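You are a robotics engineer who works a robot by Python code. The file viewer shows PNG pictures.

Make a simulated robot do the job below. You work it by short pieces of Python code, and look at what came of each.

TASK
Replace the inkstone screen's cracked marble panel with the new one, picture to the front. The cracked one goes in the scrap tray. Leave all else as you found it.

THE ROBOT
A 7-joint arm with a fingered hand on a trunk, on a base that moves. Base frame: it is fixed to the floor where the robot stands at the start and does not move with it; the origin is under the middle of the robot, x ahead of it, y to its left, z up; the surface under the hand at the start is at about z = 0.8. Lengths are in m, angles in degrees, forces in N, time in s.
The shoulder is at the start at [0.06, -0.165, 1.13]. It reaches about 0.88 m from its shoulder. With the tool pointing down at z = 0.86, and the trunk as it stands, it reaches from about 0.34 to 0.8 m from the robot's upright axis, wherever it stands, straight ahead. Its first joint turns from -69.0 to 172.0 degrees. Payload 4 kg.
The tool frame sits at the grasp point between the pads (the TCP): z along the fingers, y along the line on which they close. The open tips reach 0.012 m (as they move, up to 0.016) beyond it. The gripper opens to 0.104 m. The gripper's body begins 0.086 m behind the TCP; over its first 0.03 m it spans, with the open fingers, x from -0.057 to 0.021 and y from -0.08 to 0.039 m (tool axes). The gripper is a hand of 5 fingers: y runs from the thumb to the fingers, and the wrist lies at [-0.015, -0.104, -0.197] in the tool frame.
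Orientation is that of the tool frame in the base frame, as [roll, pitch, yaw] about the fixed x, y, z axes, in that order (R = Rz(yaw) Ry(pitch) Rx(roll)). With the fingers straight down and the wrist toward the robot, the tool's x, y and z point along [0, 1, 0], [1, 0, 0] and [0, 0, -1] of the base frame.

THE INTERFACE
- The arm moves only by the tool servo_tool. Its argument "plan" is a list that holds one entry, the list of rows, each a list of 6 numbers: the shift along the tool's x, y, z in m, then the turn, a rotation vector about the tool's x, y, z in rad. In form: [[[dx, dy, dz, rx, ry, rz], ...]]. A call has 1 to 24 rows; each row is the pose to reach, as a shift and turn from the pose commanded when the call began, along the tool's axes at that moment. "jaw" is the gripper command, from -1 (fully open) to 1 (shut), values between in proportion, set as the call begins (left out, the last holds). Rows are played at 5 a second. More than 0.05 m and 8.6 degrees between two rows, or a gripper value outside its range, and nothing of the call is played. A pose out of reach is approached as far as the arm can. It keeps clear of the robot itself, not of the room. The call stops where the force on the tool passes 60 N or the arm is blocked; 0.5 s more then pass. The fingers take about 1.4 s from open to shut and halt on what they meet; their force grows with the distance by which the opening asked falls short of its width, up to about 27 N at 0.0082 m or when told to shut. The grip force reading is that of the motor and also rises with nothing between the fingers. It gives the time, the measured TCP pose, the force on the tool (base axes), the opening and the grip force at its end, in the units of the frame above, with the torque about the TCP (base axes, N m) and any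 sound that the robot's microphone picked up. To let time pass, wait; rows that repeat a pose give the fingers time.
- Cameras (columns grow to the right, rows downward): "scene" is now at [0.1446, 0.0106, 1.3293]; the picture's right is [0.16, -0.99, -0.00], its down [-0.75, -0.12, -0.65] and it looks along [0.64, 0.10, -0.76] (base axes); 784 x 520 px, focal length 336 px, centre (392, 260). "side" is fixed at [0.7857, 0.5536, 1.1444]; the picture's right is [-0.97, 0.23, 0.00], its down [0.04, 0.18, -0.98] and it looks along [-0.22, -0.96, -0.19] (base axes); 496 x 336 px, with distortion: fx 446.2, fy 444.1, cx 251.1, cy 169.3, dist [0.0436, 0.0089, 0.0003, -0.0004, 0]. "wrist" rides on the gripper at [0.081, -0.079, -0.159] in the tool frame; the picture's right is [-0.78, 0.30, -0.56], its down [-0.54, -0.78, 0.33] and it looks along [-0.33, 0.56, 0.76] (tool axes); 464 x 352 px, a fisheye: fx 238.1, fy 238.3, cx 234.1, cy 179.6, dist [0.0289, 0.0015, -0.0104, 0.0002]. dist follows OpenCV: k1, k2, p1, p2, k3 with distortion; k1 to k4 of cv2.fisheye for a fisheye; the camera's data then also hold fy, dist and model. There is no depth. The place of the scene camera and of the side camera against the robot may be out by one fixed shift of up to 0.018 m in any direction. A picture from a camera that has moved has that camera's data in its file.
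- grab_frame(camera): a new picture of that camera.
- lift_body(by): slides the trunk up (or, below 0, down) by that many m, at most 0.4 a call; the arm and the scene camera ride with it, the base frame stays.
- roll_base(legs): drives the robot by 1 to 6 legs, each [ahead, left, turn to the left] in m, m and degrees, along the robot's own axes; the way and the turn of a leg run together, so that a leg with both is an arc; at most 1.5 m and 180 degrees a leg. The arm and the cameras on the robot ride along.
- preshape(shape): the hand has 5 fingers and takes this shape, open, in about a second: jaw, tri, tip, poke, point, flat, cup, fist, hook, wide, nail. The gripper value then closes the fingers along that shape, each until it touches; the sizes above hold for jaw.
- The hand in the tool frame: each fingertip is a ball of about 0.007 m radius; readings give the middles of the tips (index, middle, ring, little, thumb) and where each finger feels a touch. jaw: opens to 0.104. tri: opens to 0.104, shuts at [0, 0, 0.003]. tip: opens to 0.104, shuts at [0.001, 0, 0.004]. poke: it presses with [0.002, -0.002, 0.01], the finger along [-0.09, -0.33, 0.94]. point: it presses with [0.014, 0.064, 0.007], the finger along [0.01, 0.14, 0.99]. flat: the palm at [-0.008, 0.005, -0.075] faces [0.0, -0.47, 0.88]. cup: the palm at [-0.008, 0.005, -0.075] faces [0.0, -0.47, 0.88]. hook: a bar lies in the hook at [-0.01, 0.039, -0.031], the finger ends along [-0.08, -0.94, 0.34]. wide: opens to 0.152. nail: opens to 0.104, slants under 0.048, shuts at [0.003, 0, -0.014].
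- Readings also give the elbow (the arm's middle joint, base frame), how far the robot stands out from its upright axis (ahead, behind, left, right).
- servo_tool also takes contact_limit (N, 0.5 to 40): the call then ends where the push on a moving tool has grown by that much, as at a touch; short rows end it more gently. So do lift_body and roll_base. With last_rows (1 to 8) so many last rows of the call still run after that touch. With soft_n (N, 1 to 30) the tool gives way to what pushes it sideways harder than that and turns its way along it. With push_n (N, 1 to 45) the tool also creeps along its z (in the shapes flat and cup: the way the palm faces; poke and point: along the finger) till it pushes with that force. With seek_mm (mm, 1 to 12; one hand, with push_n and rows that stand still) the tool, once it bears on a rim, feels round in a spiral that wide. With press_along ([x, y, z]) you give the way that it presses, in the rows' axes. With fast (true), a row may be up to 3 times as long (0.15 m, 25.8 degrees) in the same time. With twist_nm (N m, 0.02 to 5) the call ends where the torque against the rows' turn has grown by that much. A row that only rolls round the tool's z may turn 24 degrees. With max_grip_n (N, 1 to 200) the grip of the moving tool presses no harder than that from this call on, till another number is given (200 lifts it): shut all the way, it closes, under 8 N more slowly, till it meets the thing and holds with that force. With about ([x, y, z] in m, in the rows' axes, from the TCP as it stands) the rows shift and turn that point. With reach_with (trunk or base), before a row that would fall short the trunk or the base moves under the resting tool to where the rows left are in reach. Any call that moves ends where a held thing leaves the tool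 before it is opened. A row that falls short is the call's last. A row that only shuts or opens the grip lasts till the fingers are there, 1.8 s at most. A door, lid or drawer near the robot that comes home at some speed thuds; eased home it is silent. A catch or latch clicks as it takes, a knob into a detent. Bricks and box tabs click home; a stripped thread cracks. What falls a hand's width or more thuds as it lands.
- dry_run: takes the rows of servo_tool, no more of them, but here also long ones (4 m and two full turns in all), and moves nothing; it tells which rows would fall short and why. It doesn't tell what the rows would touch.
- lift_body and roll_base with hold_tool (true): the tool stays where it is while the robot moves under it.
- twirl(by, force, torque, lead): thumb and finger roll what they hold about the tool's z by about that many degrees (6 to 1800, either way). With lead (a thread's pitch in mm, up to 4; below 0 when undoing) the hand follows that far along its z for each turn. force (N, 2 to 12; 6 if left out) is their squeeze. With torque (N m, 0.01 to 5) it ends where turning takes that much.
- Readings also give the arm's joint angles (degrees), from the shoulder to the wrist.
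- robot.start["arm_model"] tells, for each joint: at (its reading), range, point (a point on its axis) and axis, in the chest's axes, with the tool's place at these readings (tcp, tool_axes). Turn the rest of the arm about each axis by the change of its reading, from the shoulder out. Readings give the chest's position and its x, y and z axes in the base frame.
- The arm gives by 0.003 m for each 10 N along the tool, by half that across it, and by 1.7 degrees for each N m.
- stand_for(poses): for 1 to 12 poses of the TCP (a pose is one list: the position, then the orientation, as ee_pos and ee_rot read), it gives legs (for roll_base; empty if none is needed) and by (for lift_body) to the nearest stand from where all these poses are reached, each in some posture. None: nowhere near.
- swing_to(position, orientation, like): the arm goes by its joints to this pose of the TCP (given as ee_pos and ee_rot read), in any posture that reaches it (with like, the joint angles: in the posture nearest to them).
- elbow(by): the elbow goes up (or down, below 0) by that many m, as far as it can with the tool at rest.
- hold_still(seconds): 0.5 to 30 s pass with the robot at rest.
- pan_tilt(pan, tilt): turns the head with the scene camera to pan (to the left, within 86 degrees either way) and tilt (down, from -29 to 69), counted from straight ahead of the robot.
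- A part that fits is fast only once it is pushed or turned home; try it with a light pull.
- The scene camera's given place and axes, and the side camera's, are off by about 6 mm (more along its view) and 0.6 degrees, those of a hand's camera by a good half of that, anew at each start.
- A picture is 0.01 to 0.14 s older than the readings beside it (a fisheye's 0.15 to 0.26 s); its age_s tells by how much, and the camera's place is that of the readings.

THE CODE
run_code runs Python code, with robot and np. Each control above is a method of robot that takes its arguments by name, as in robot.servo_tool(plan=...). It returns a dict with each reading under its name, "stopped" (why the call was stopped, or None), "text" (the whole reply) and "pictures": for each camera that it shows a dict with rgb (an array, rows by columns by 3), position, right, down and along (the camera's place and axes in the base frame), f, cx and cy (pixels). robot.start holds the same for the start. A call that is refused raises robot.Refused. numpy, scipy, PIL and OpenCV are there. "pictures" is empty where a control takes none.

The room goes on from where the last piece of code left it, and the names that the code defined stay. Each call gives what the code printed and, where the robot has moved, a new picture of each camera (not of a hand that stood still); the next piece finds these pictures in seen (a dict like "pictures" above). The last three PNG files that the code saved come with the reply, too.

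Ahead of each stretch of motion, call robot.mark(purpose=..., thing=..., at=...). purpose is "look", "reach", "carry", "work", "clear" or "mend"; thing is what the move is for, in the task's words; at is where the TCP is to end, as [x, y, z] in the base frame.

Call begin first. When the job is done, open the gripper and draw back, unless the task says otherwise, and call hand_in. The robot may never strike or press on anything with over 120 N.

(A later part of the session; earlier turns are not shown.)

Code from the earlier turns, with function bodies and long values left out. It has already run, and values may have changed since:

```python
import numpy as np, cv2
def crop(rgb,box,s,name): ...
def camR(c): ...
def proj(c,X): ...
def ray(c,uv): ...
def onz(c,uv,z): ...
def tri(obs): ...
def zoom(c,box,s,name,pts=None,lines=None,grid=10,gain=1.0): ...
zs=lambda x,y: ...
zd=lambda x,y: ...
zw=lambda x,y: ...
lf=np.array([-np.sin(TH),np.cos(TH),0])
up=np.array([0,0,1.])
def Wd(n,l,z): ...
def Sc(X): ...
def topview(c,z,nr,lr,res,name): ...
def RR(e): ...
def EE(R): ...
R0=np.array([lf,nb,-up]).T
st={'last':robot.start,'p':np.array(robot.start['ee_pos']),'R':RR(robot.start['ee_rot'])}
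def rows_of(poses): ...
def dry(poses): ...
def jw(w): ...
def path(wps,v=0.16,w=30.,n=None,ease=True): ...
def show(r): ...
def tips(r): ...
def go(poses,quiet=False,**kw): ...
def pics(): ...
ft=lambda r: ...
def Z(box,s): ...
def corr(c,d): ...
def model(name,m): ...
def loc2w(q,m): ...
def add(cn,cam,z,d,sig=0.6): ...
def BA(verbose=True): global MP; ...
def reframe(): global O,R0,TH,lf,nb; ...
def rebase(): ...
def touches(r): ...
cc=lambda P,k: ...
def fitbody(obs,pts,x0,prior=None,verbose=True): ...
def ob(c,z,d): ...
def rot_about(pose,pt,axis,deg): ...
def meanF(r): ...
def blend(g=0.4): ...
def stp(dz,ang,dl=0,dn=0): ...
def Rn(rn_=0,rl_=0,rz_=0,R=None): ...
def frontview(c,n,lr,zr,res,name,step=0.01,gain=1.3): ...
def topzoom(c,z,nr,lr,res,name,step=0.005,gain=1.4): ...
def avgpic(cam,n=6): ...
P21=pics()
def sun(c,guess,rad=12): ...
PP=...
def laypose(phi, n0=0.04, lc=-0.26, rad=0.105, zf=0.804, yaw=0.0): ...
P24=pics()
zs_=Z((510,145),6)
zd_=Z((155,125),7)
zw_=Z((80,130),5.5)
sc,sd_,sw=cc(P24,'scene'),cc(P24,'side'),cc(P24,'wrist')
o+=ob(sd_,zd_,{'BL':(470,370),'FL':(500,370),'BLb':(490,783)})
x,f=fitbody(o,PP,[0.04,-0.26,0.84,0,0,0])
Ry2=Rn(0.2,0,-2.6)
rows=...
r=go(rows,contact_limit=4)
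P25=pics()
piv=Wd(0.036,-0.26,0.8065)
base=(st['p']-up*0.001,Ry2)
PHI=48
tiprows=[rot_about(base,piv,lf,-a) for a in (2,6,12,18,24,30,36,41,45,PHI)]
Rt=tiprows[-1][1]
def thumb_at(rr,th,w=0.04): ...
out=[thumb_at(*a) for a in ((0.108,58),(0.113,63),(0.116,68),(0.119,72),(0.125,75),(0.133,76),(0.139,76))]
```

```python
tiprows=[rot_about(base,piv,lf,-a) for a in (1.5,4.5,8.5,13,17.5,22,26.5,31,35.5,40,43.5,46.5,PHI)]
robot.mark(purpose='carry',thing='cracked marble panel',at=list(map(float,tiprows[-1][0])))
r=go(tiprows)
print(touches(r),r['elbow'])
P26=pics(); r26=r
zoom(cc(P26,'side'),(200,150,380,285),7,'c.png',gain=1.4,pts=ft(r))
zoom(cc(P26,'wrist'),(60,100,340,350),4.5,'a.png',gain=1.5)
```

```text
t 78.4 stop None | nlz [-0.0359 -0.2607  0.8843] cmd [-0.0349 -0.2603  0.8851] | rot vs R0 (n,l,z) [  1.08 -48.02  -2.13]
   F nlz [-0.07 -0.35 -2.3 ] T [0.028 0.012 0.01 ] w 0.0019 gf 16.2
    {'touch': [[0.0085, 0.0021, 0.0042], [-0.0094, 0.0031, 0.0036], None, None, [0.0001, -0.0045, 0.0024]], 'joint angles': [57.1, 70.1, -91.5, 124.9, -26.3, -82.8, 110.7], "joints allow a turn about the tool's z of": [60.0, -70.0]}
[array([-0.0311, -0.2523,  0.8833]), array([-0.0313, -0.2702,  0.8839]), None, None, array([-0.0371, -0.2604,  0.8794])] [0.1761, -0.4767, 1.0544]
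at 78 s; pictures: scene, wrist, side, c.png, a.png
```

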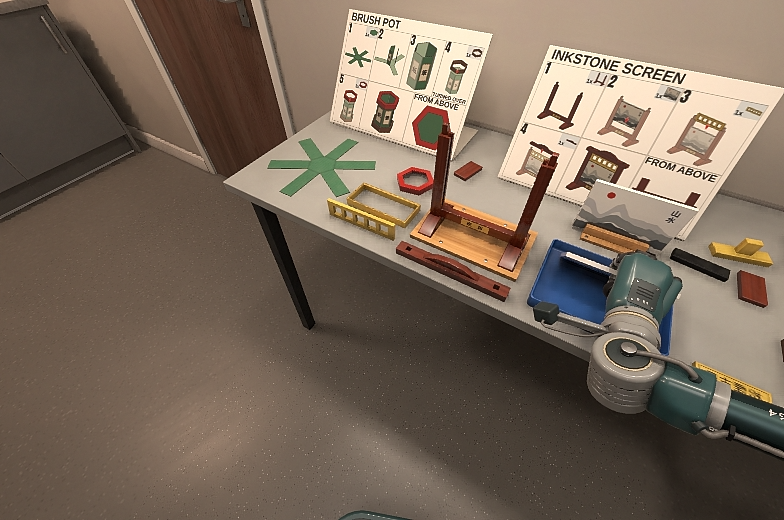

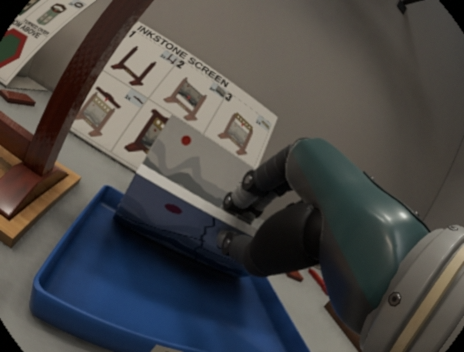

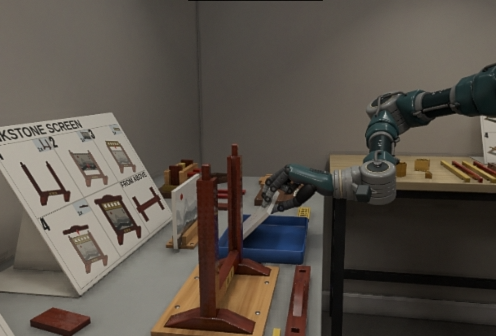

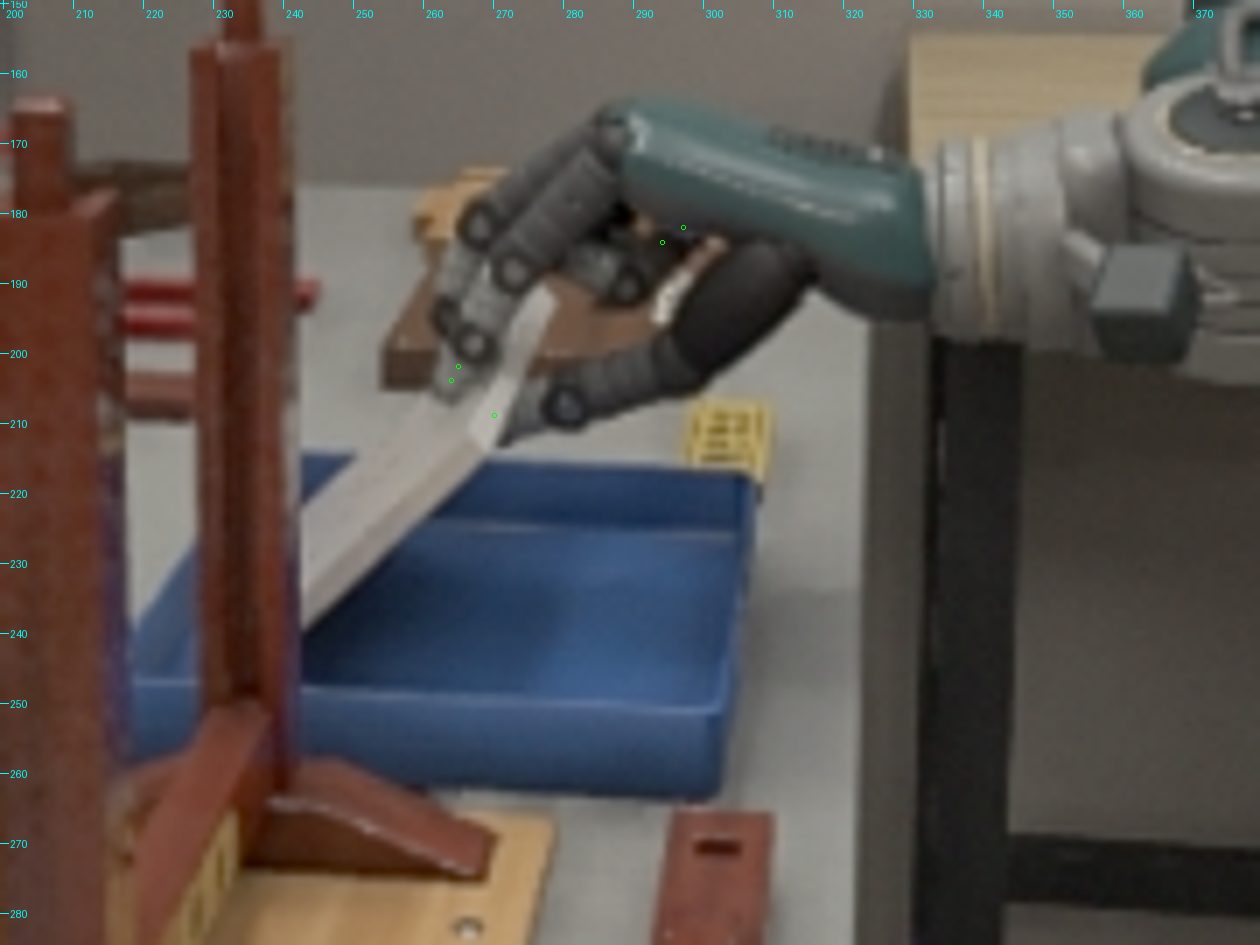

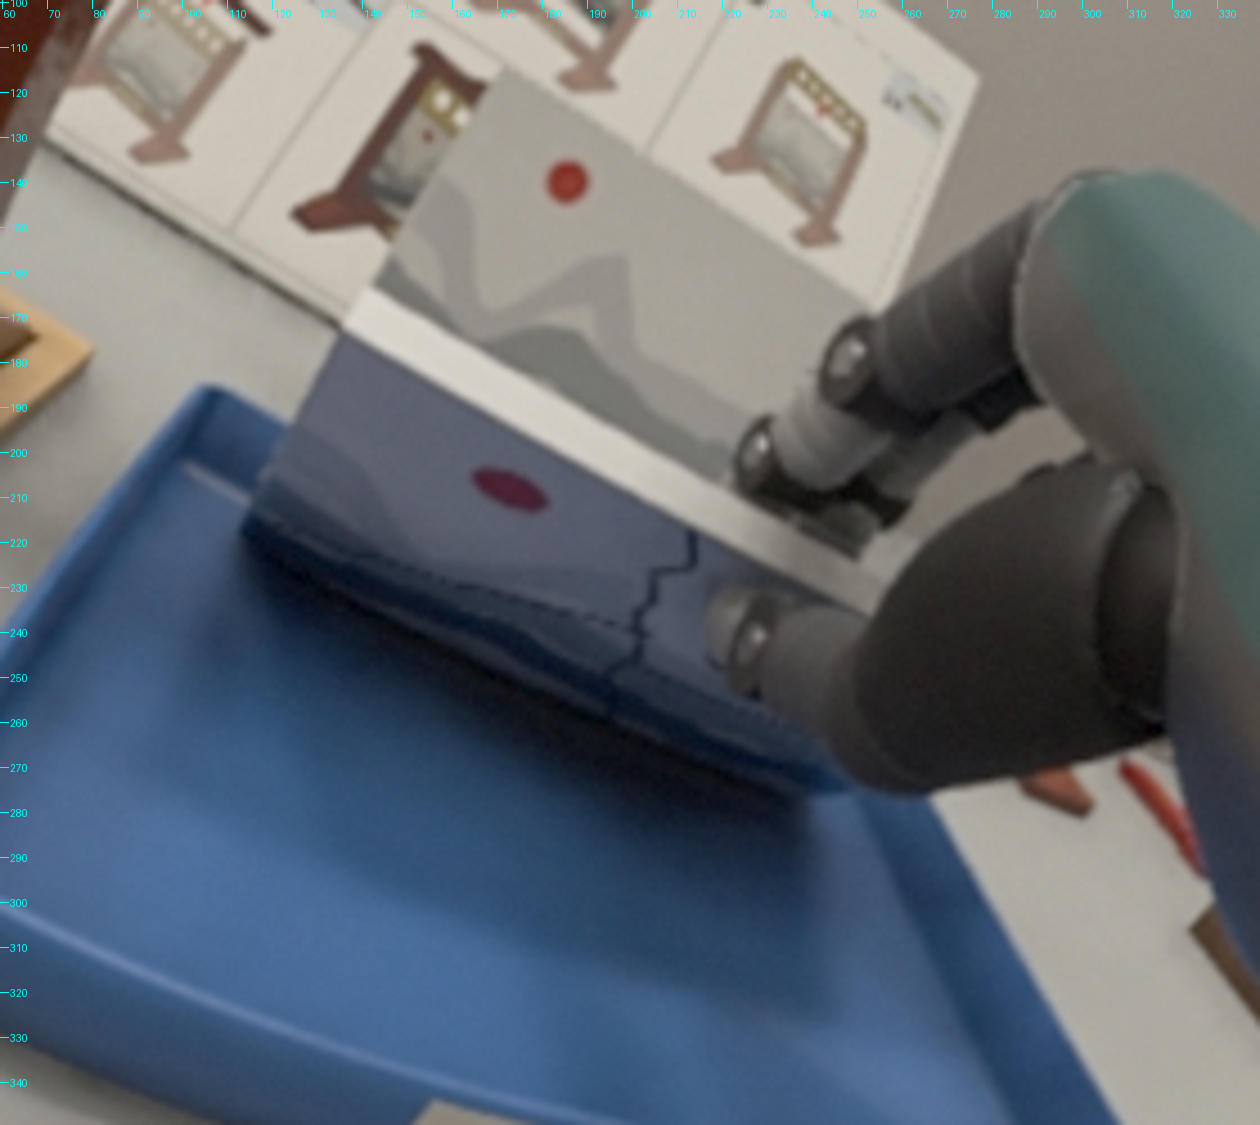

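```python
robot.mark(purpose='clear',thing='cracked marble panel',at=list(map(float,out[-1][0])))
r=go([(st['p'],Rt)],jaw=jw(0.04))
print(touches(r))
r=go(out)
print(touches(r),r['text'].split('\n')[-3:])
P27=pics(); r27=r
zoom(cc(P27,'side'),(200,150,380,285),7,'c.png',gain=1.4,pts=ft(r))
zoom(cc(P27,'wrist'),(60,100,340,350),4.5,'a.png',gain=1.5)
```

```text
t 80.2 stop None | nlz [-0.0347 -0.2608  0.8827] cmd [-0.0349 -0.2603  0.8851] | rot vs R0 (n,l,z) [  1.12 -48.02  -2.04]
   F nlz [-0.72 -0.09 -2.6 ] T [0.005 0.013 0.02 ] w 0.0446 gf 0.0
    {'mean force': [-0.69, 0.13, -1.79], 'touch': [None, None, None, None, [0.0002, -0.0278, 0.0007]], 'joint angles': [56.9, 70.1, -91.5, 124.7, -26.5, -82.8, 110.8], "joints allow a turn about the tool's z of": [60.0, -70.0]}
[None, None, None, None, array([-0.0528, -0.2595,  0.8616])]
t 82.1 stop None | nlz [-0.0834 -0.2608  0.8608] cmd [-0.0831 -0.2612  0.8622] | rot vs R0 (n,l,z) [  1.08 -48.02  -2.13]
   F nlz [ 1.47 -0.9   0.2 ] T [-0.003 -0.045 -0.02 ] w 0.0385 gf 0.2
    {'joint angles': [51.0, 69.5, -93.7, 129.3, -32.9, -89.8, 112.6], "joints allow a turn about the tool's z of": [140.0, -80.0]}
[] ['chest position: [0.0015, -0.0036, 1.1283]', 'chest axes: [[1.0, 0.0, -0.0015], [0.0, 1.0, 0.0032], [0.0015, -0.0032, 1.0]]', 'head pan, tilt: [9.0, 49.6]']
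at 82 s; pictures: scene, wrist, side, c.png, a.png
```

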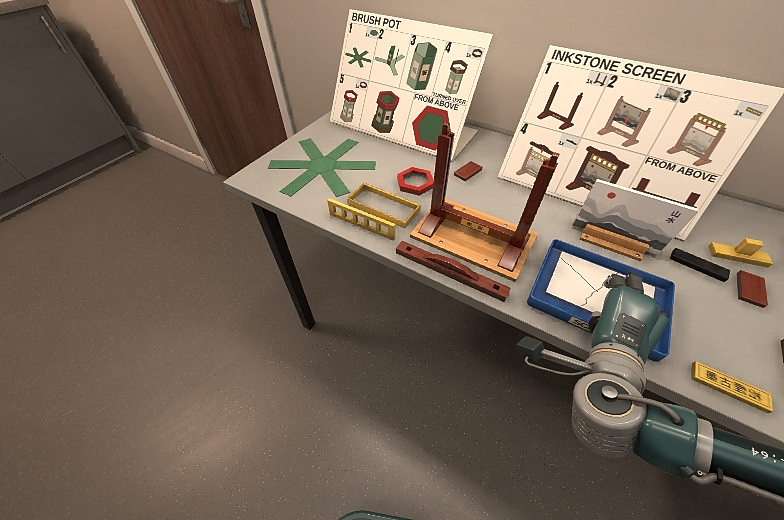

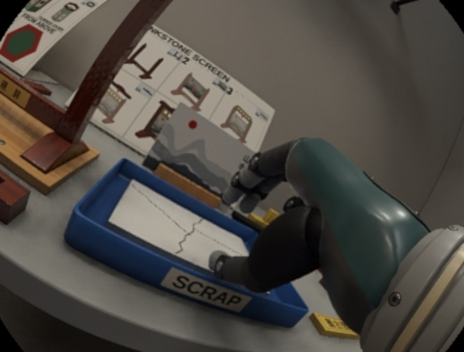

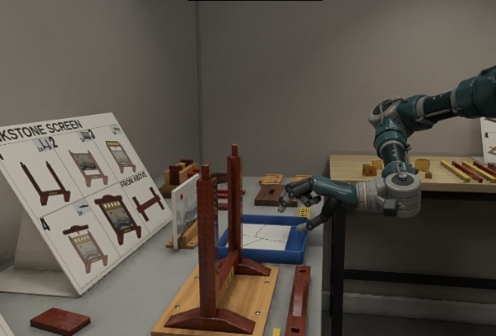

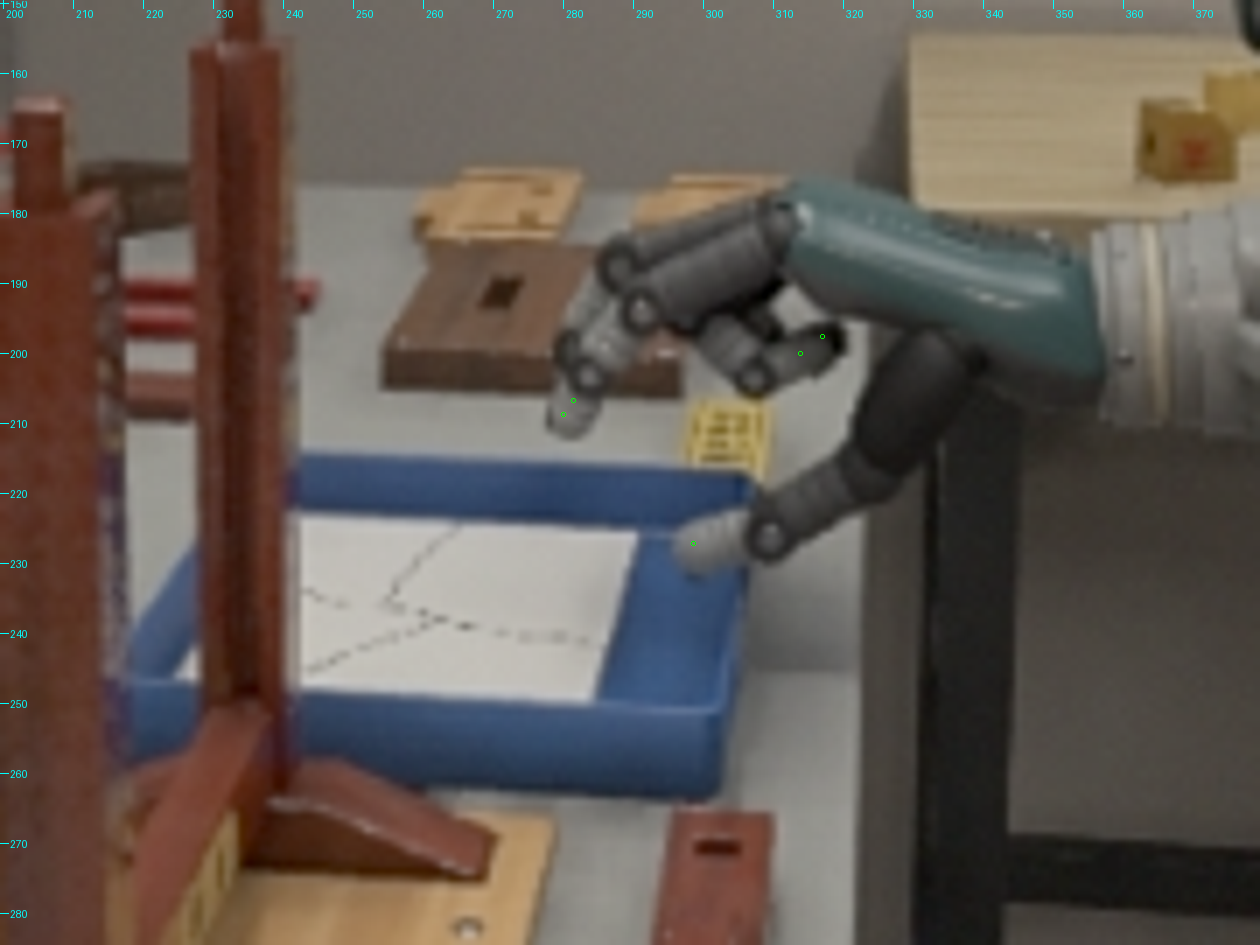

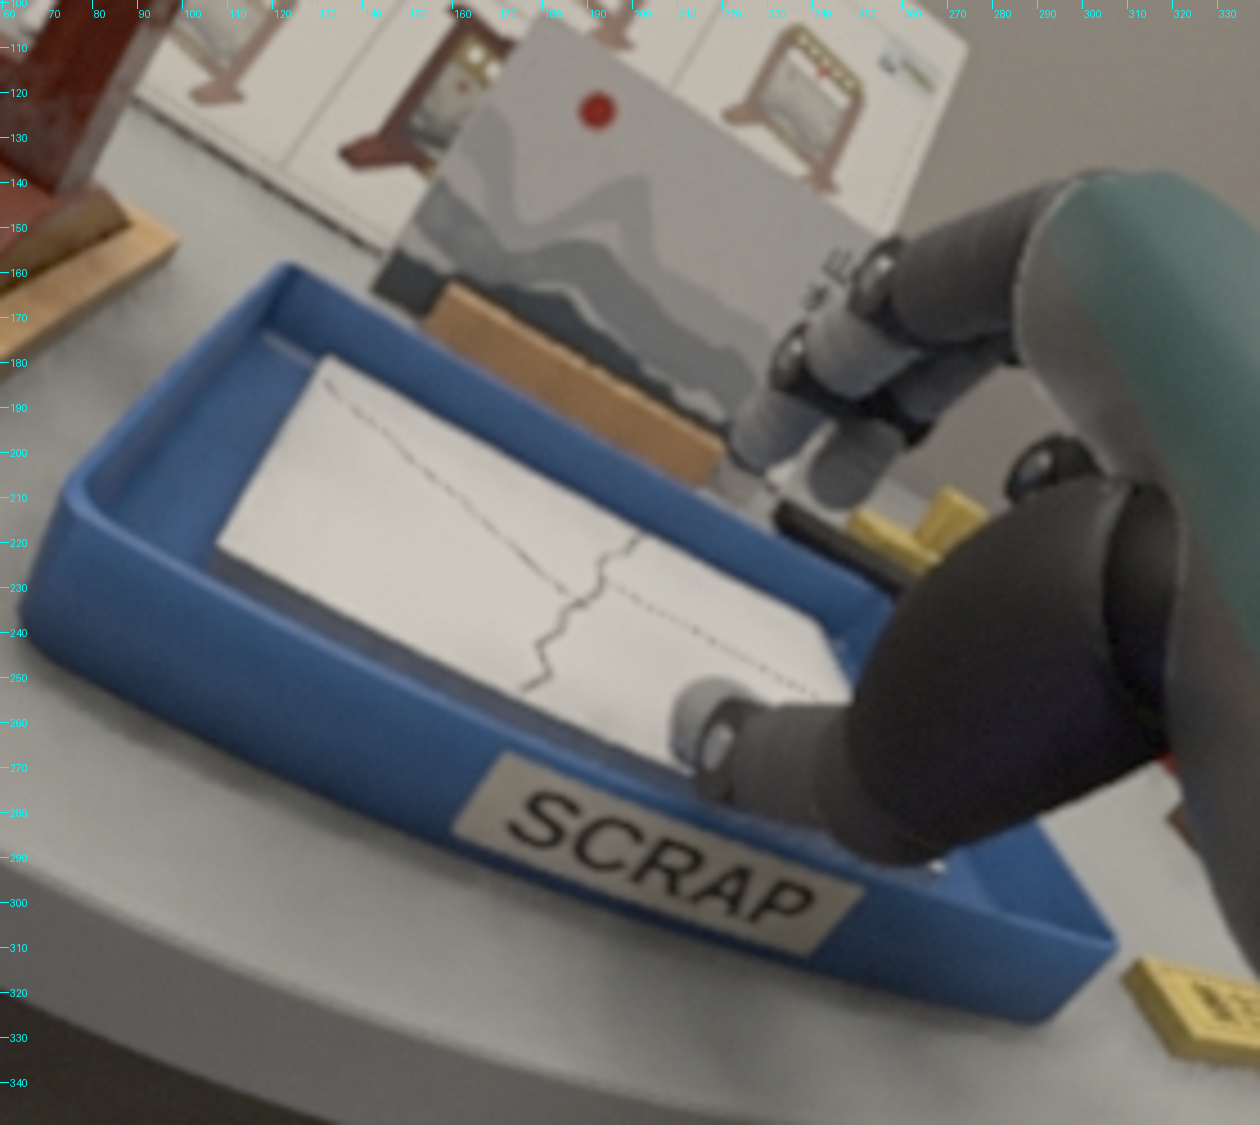

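```python
sunpos=Wd(0.137,-0.21,0.908)
o=[]
for Pk in (P24,P25,P26,P27):
    c=cc(Pk,'wrist'); o.append((c,'sun',sun(c,proj(c,sunpos)[0],rad=10)))
c=cc(P27,'side'); o.append((c,'sun',sun(c,proj(c,sunpos)[0],rad=5)))
c=cc(P27,'scene'); o.append((c,'sun',sun(c,proj(c,sunpos)[0],rad=7)))
X,e=tri([(c,uv) for c,_,uv in o]); print(Sc(X),e)
tg=Wd(0.1415,-0.2595,0.957)
blend(0.4)
robot.mark(purpose='reach',thing='new marble panel',at=list(map(float,tg)))
r=go(path([(Wd(-0.06,-0.26,0.905),Rn(0,-40,-2)),(Wd(0.06,-0.26,0.972),Rn(0,-12,0)),(Wd(0.125,-0.2595,0.972),R0),(tg,R0)],v=0.15,w=28),jaw=jw(0.03))
P28=pics(); r28=r
topzoom(cc(P28,'wrist'),0.928,(0.115,0.165),(-0.33,-0.15),0.00014,'a.png',step=0.01)
zoom(cc(P28,'wrist'),(80,130,330,320),5.5,'b.png',gain=1.5)
zoom(cc(P28,'side'),(150,130,250,260),8,'c.png',gain=1.4,pts=ft(r))
```

```text
[ 0.1367 -0.2097  0.9086] [array([0.5, 0.1]), array([-0.1,  2. ]), array([ 0.2, -0.1]), array([ 0.2, -0.3]), array([-0.5, -0. ]), array([-0.7, -0.3])]
t 85.0 stop None | nlz [ 0.1405 -0.259   0.9549] cmd [ 0.1415 -0.2595  0.957 ] | rot vs R0 (n,l,z) [ 0.    0.1  -0.16]
   F nlz [ 0.45 -0.03  0.3 ] T [-0.002  0.032  0.02 ] w 0.0293 gf 0.0
    {'joint angles': [84.7, 50.4, -75.4, 68.1, 58.5, -70.0, 42.4], "joints allow a turn about the tool's z of": [70.0, -70.0]}
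at 85 s; pictures: scene, wrist, side, a.png, b.png, c.png
```

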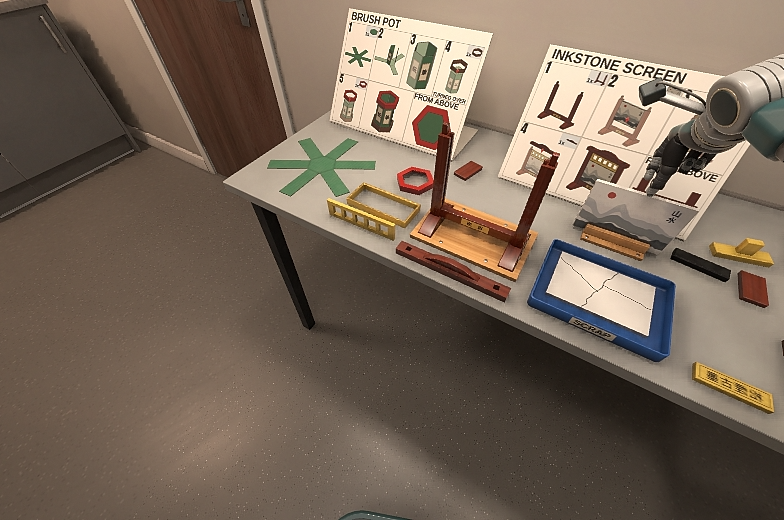

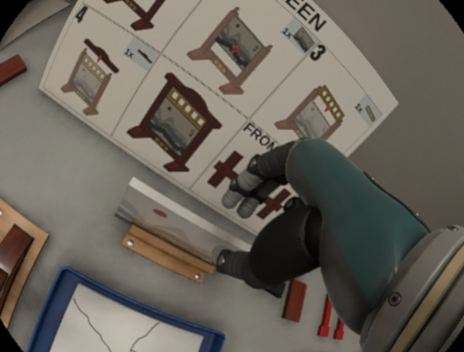

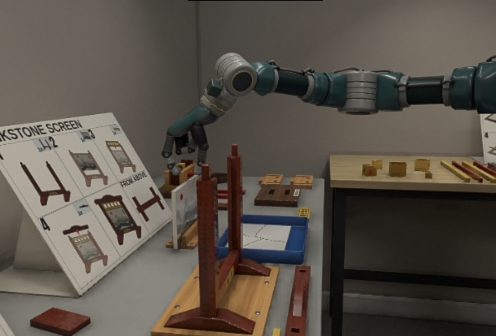

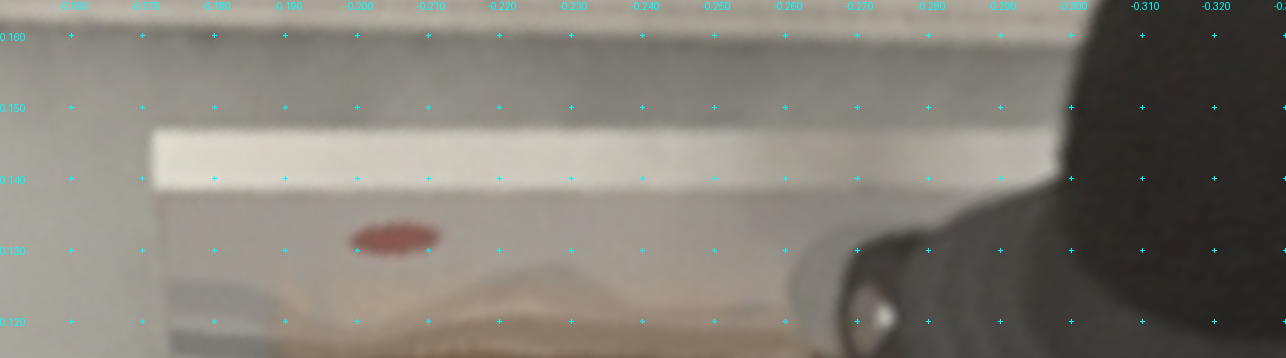

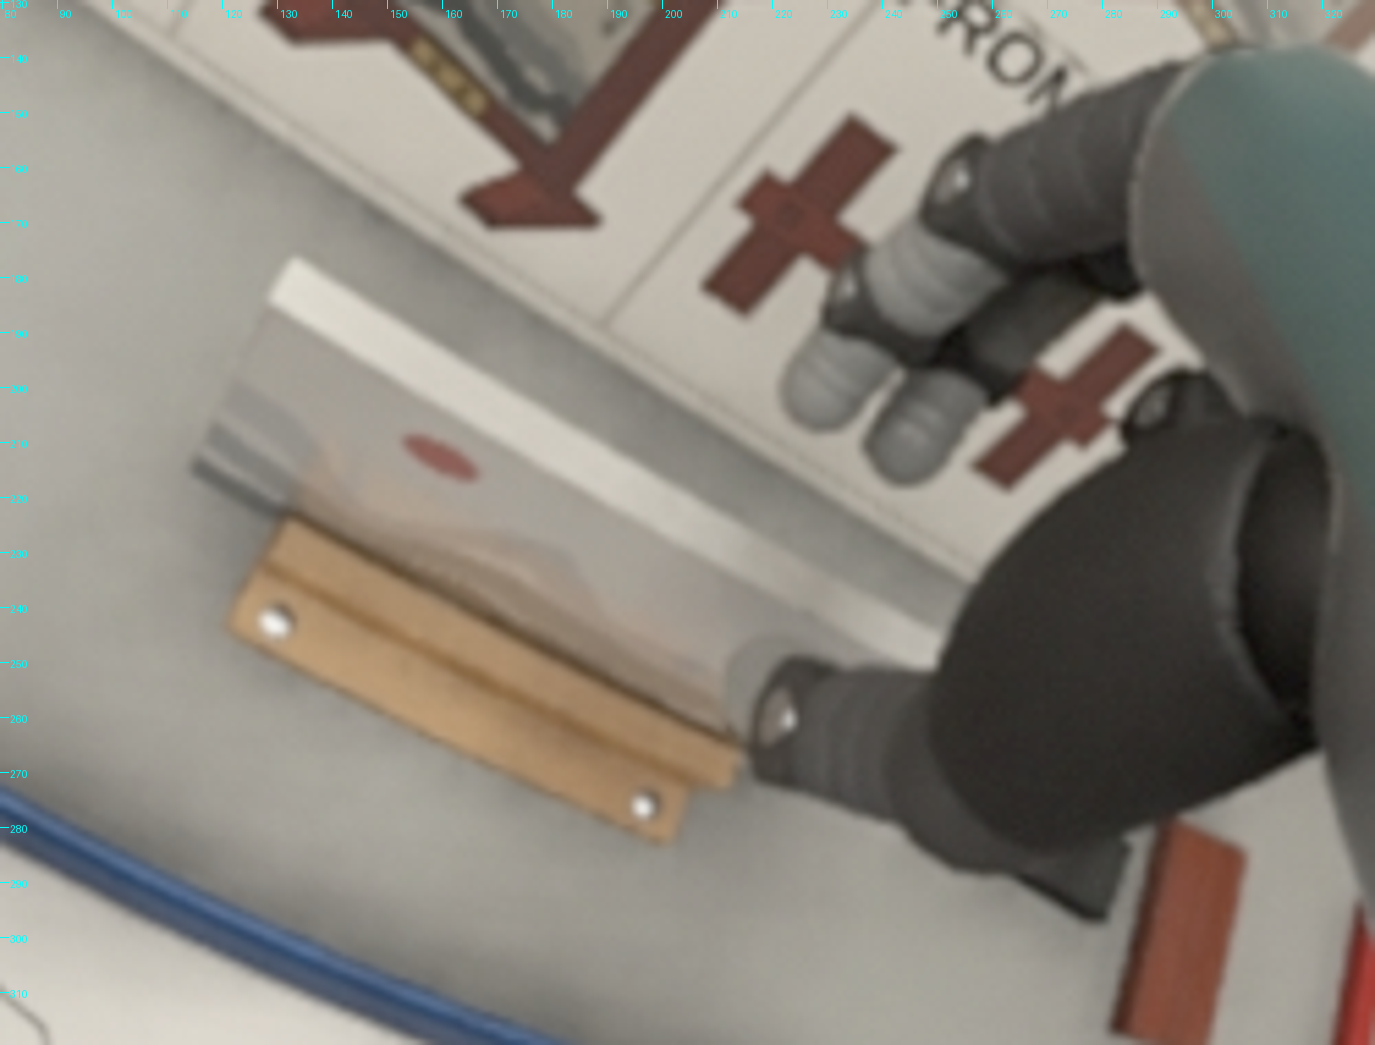

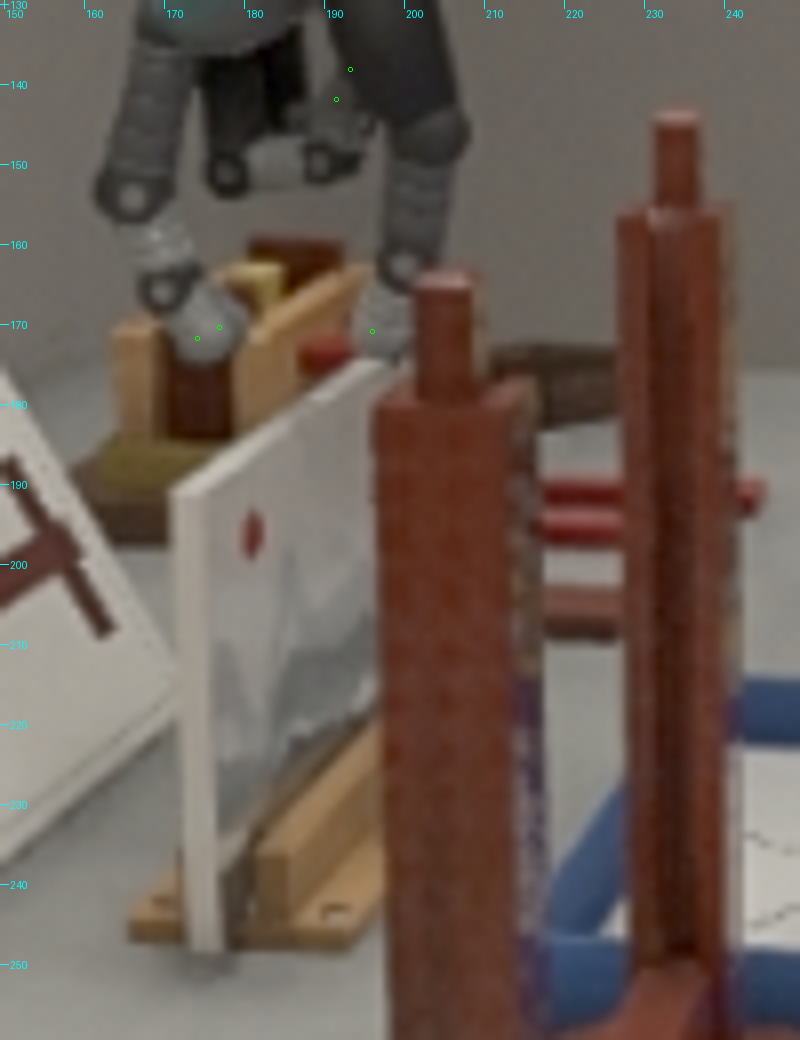

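```python
blend(0.8)
tgt=Wd(0.1433,-0.258,0.9135)
robot.mark(purpose='reach',thing='new marble panel',at=list(map(float,tgt)))
r=go(path([(tgt,R0)],v=0.06),jaw=jw(0.026))
r=go([(tgt,R0)]*3,jaw=1.0,max_grip_n=16)
print(meanF(r),touches(r),r['fingertips'])
P29=pics(); r29=r
print(sun(P29['wrist'],(174,204)),sun(P21['wrist'],(174,204)))
zoom(cc(P29,'wrist'),(80,130,330,320),5.5,'b.png',gain=1.5)
```

```text
t 86.5 stop None | nlz [ 0.1433 -0.2598  0.9156] cmd [ 0.1433 -0.258   0.9135] | rot vs R0 (n,l,z) [0.1  0.   0.24]
   F nlz [0.68 0.18 0.1 ] T [-0.017  0.015 -0.04 ] w 0.0247 gf 0.1
    {'joint angles': [80.5, 50.1, -75.5, 67.2, 57.1, -65.7, 43.1], "joints allow a turn about the tool's z of": [70.0, -70.0]}
t 88.2 stop None | nlz [ 0.143  -0.2594  0.9158] cmd [ 0.1433 -0.258   0.9135] | rot vs R0 (n,l,z) [-0.    0.    0.24]
   F nlz [-0.37 -0.92  0.4 ] T [-0.049  0.012 -0.02 ] w 0.0 gf 16.5
    {'mean force': [0.11, -0.04, 0.13], 'touch': [[0.0077, 0.0026, 0.0045], [-0.0071, 0.0033, 0.0047], None, None, [0.0001, -0.0058, 0.002]], 'joint angles': [80.5, 50.1, -75.5, 67.4, 57.0, -65.8, 43.2], "joints allow a turn about the tool's z of": [70.0, -70.0]}
[0.12 0.01 0.13] [array([ 0.1456, -0.2517,  0.9113]), array([ 0.1463, -0.2665,  0.9111]), None, None, array([ 0.1372, -0.2593,  0.9138])] [[0.0083, 0.0073, 0.0042], [-0.0066, 0.007, 0.005], [-0.0259, -0.0069, -0.0593], [-0.0361, -0.008, -0.0647], [0.0006, -0.0094, 0.003]]
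[174.844  205.2135] [174.3833 203.7742]
at 88 s; pictures: scene, wrist, side, b.png
```

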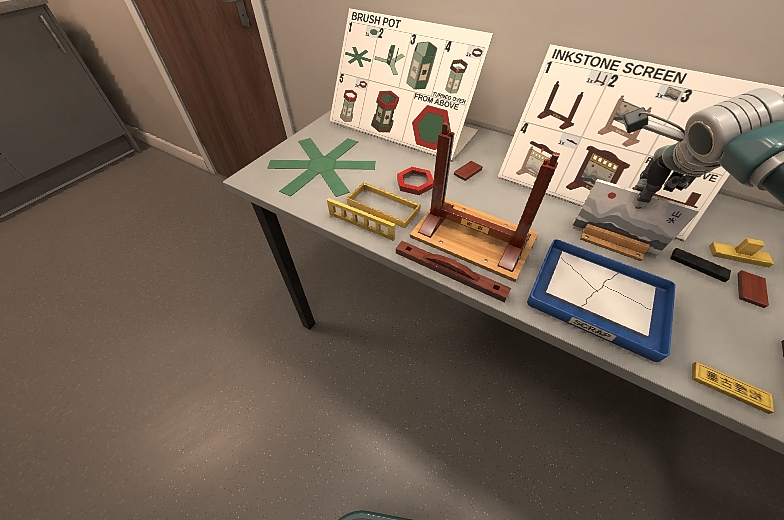

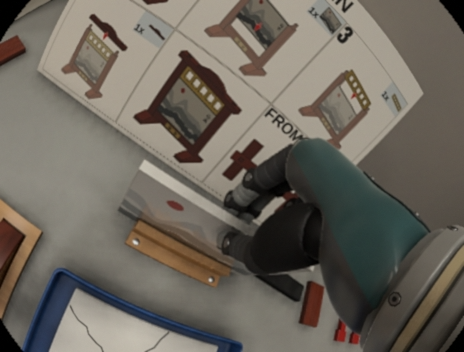

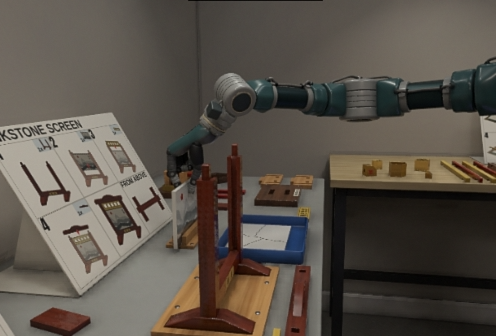

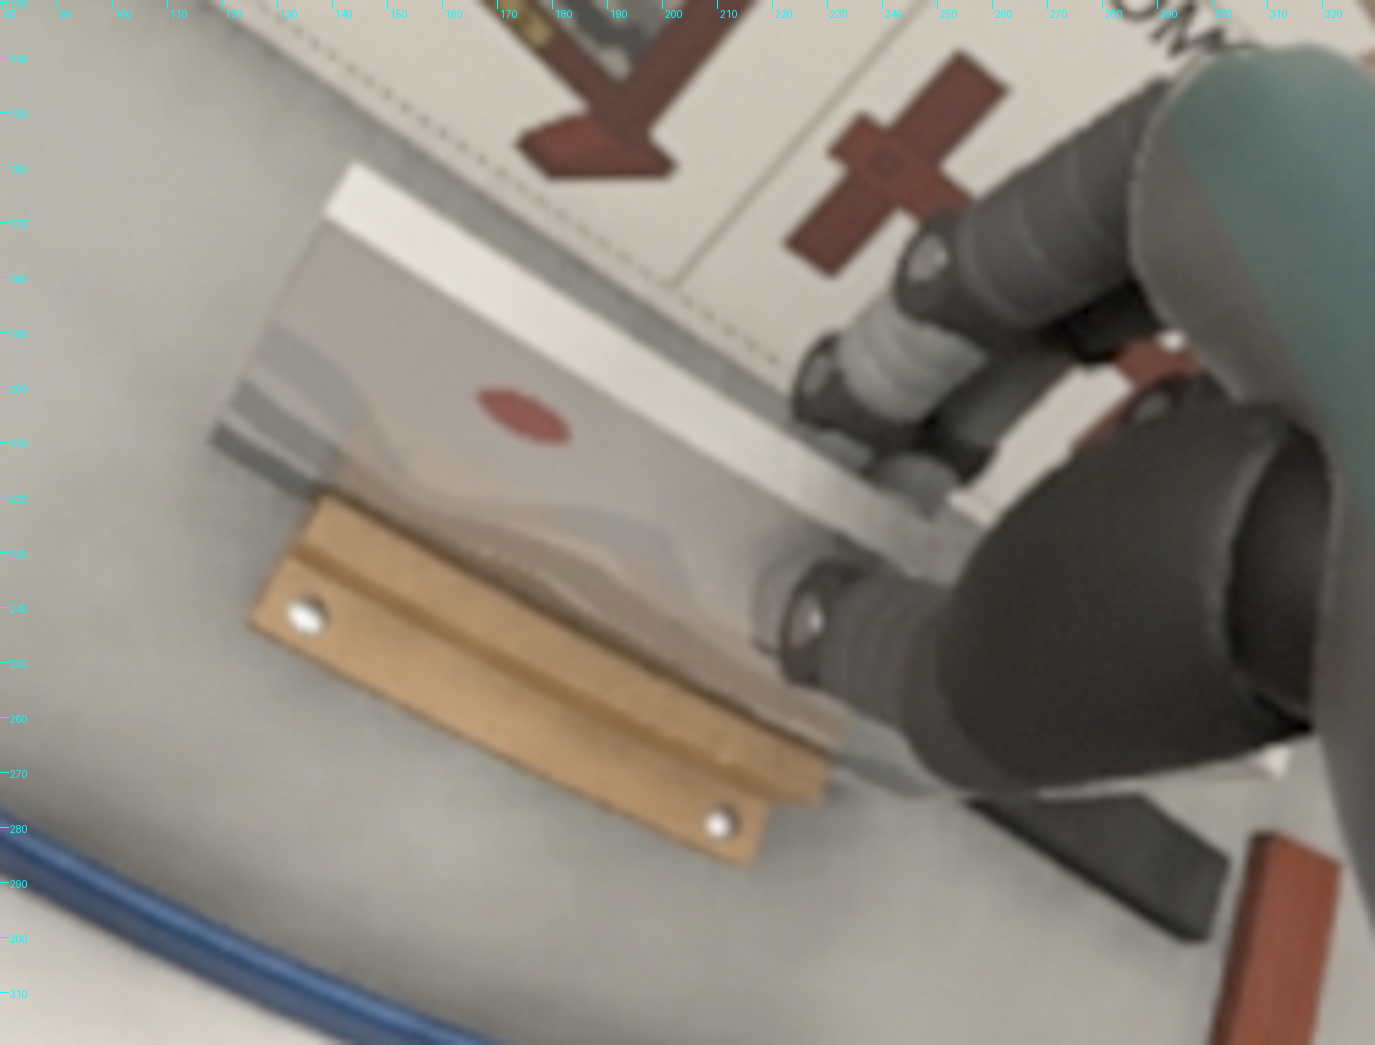

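```python
p0=st['p'].copy()
robot.mark(purpose='carry',thing='new marble panel',at=list(map(float,Wd(0.002,0,1.147))))
r=go([(p0+up*d,R0) for d in (0.002,0.007,0.014,0.022,0.03,0.036)],contact_limit=9)
print(touches(r))
if not r['stopped'] and r['wrist_force'][2]<-3:
    blend(0.5)
    r=go(path([(Wd(0.125,-0.252,1.05),R0),(Wd(0.06,-0.2,1.158),R0),(Wd(0.008,-0.07,1.17),R0),(Wd(0.002,0,1.162),R0),(Wd(0.002,0,1.147),R0)],v=0.14))
P30=pics(); r30=r
print(sun(P30['wrist'],(174,204)),r['fingertips'])
zoom(cc(P30,'wrist'),(80,130,330,320),5.5,'a.png',gain=1.5)
zoom(cc(P30,'scene'),(420,30,600,190),7,'b.png',gain=1.3)
zoom(cc(P30,'side'),(170,50,270,190),8,'c.png',gain=1.5,pts=ft(r))
```

```text
t 90.3 stop None | nlz [ 0.144  -0.2589  0.9478] cmd [ 0.1433 -0.258   0.9495] | rot vs R0 (n,l,z) [0.1  0.   0.24]
   F nlz [-0.41 -0.06 -5.4 ] T [0.032 0.002 0.02 ] w 0.001 gf 16.1
    {'touch': [[0.0094, 0.0041, 0.0035], [-0.011, 0.0018, 0.0044], None, None, [-0.0009, -0.0061, 0.0047]], 'joint angles': [83.9, 49.9, -75.3, 67.1, 58.4, -68.8, 41.7], "joints allow a turn about the tool's z of": [70.0, -70.0]}
[array([ 0.148 , -0.2494,  0.9443]), array([ 0.1458, -0.2698,  0.9434]), None, None, array([ 0.1379, -0.2598,  0.9431])]
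t 95.1 stop None | nlz [0.0015 0.0003 1.1484] cmd [0.002 0.    1.147] | rot vs R0 (n,l,z) [ 0.1  -0.1   0.24]
   F nlz [ 0.18 -0.68 -5.4 ] T [ 0.028  0.012 -0.03 ] w 0.0001 gf 16.0
    {'touch': [[0.0084, 0.003, 0.0034], [-0.0083, 0.0021, 0.004], None, None, [-0.0009, -0.005, 0.0039]], 'joint angles': [104.7, 20.4, -74.3, 68.3, 59.7, -99.8, 62.7], "joints allow a turn about the tool's z of": [60.0, -100.0]}
[176.4595 203.1528] [[0.0081, 0.0082, 0.0038], [-0.009, 0.006, 0.0039], [-0.0246, -0.0038, -0.0658], [-0.0368, -0.006, -0.0703], [0.0008, -0.0108, 0.0028]]
at 95 s; pictures: scene, wrist, side, a.png, b.png, c.png
```

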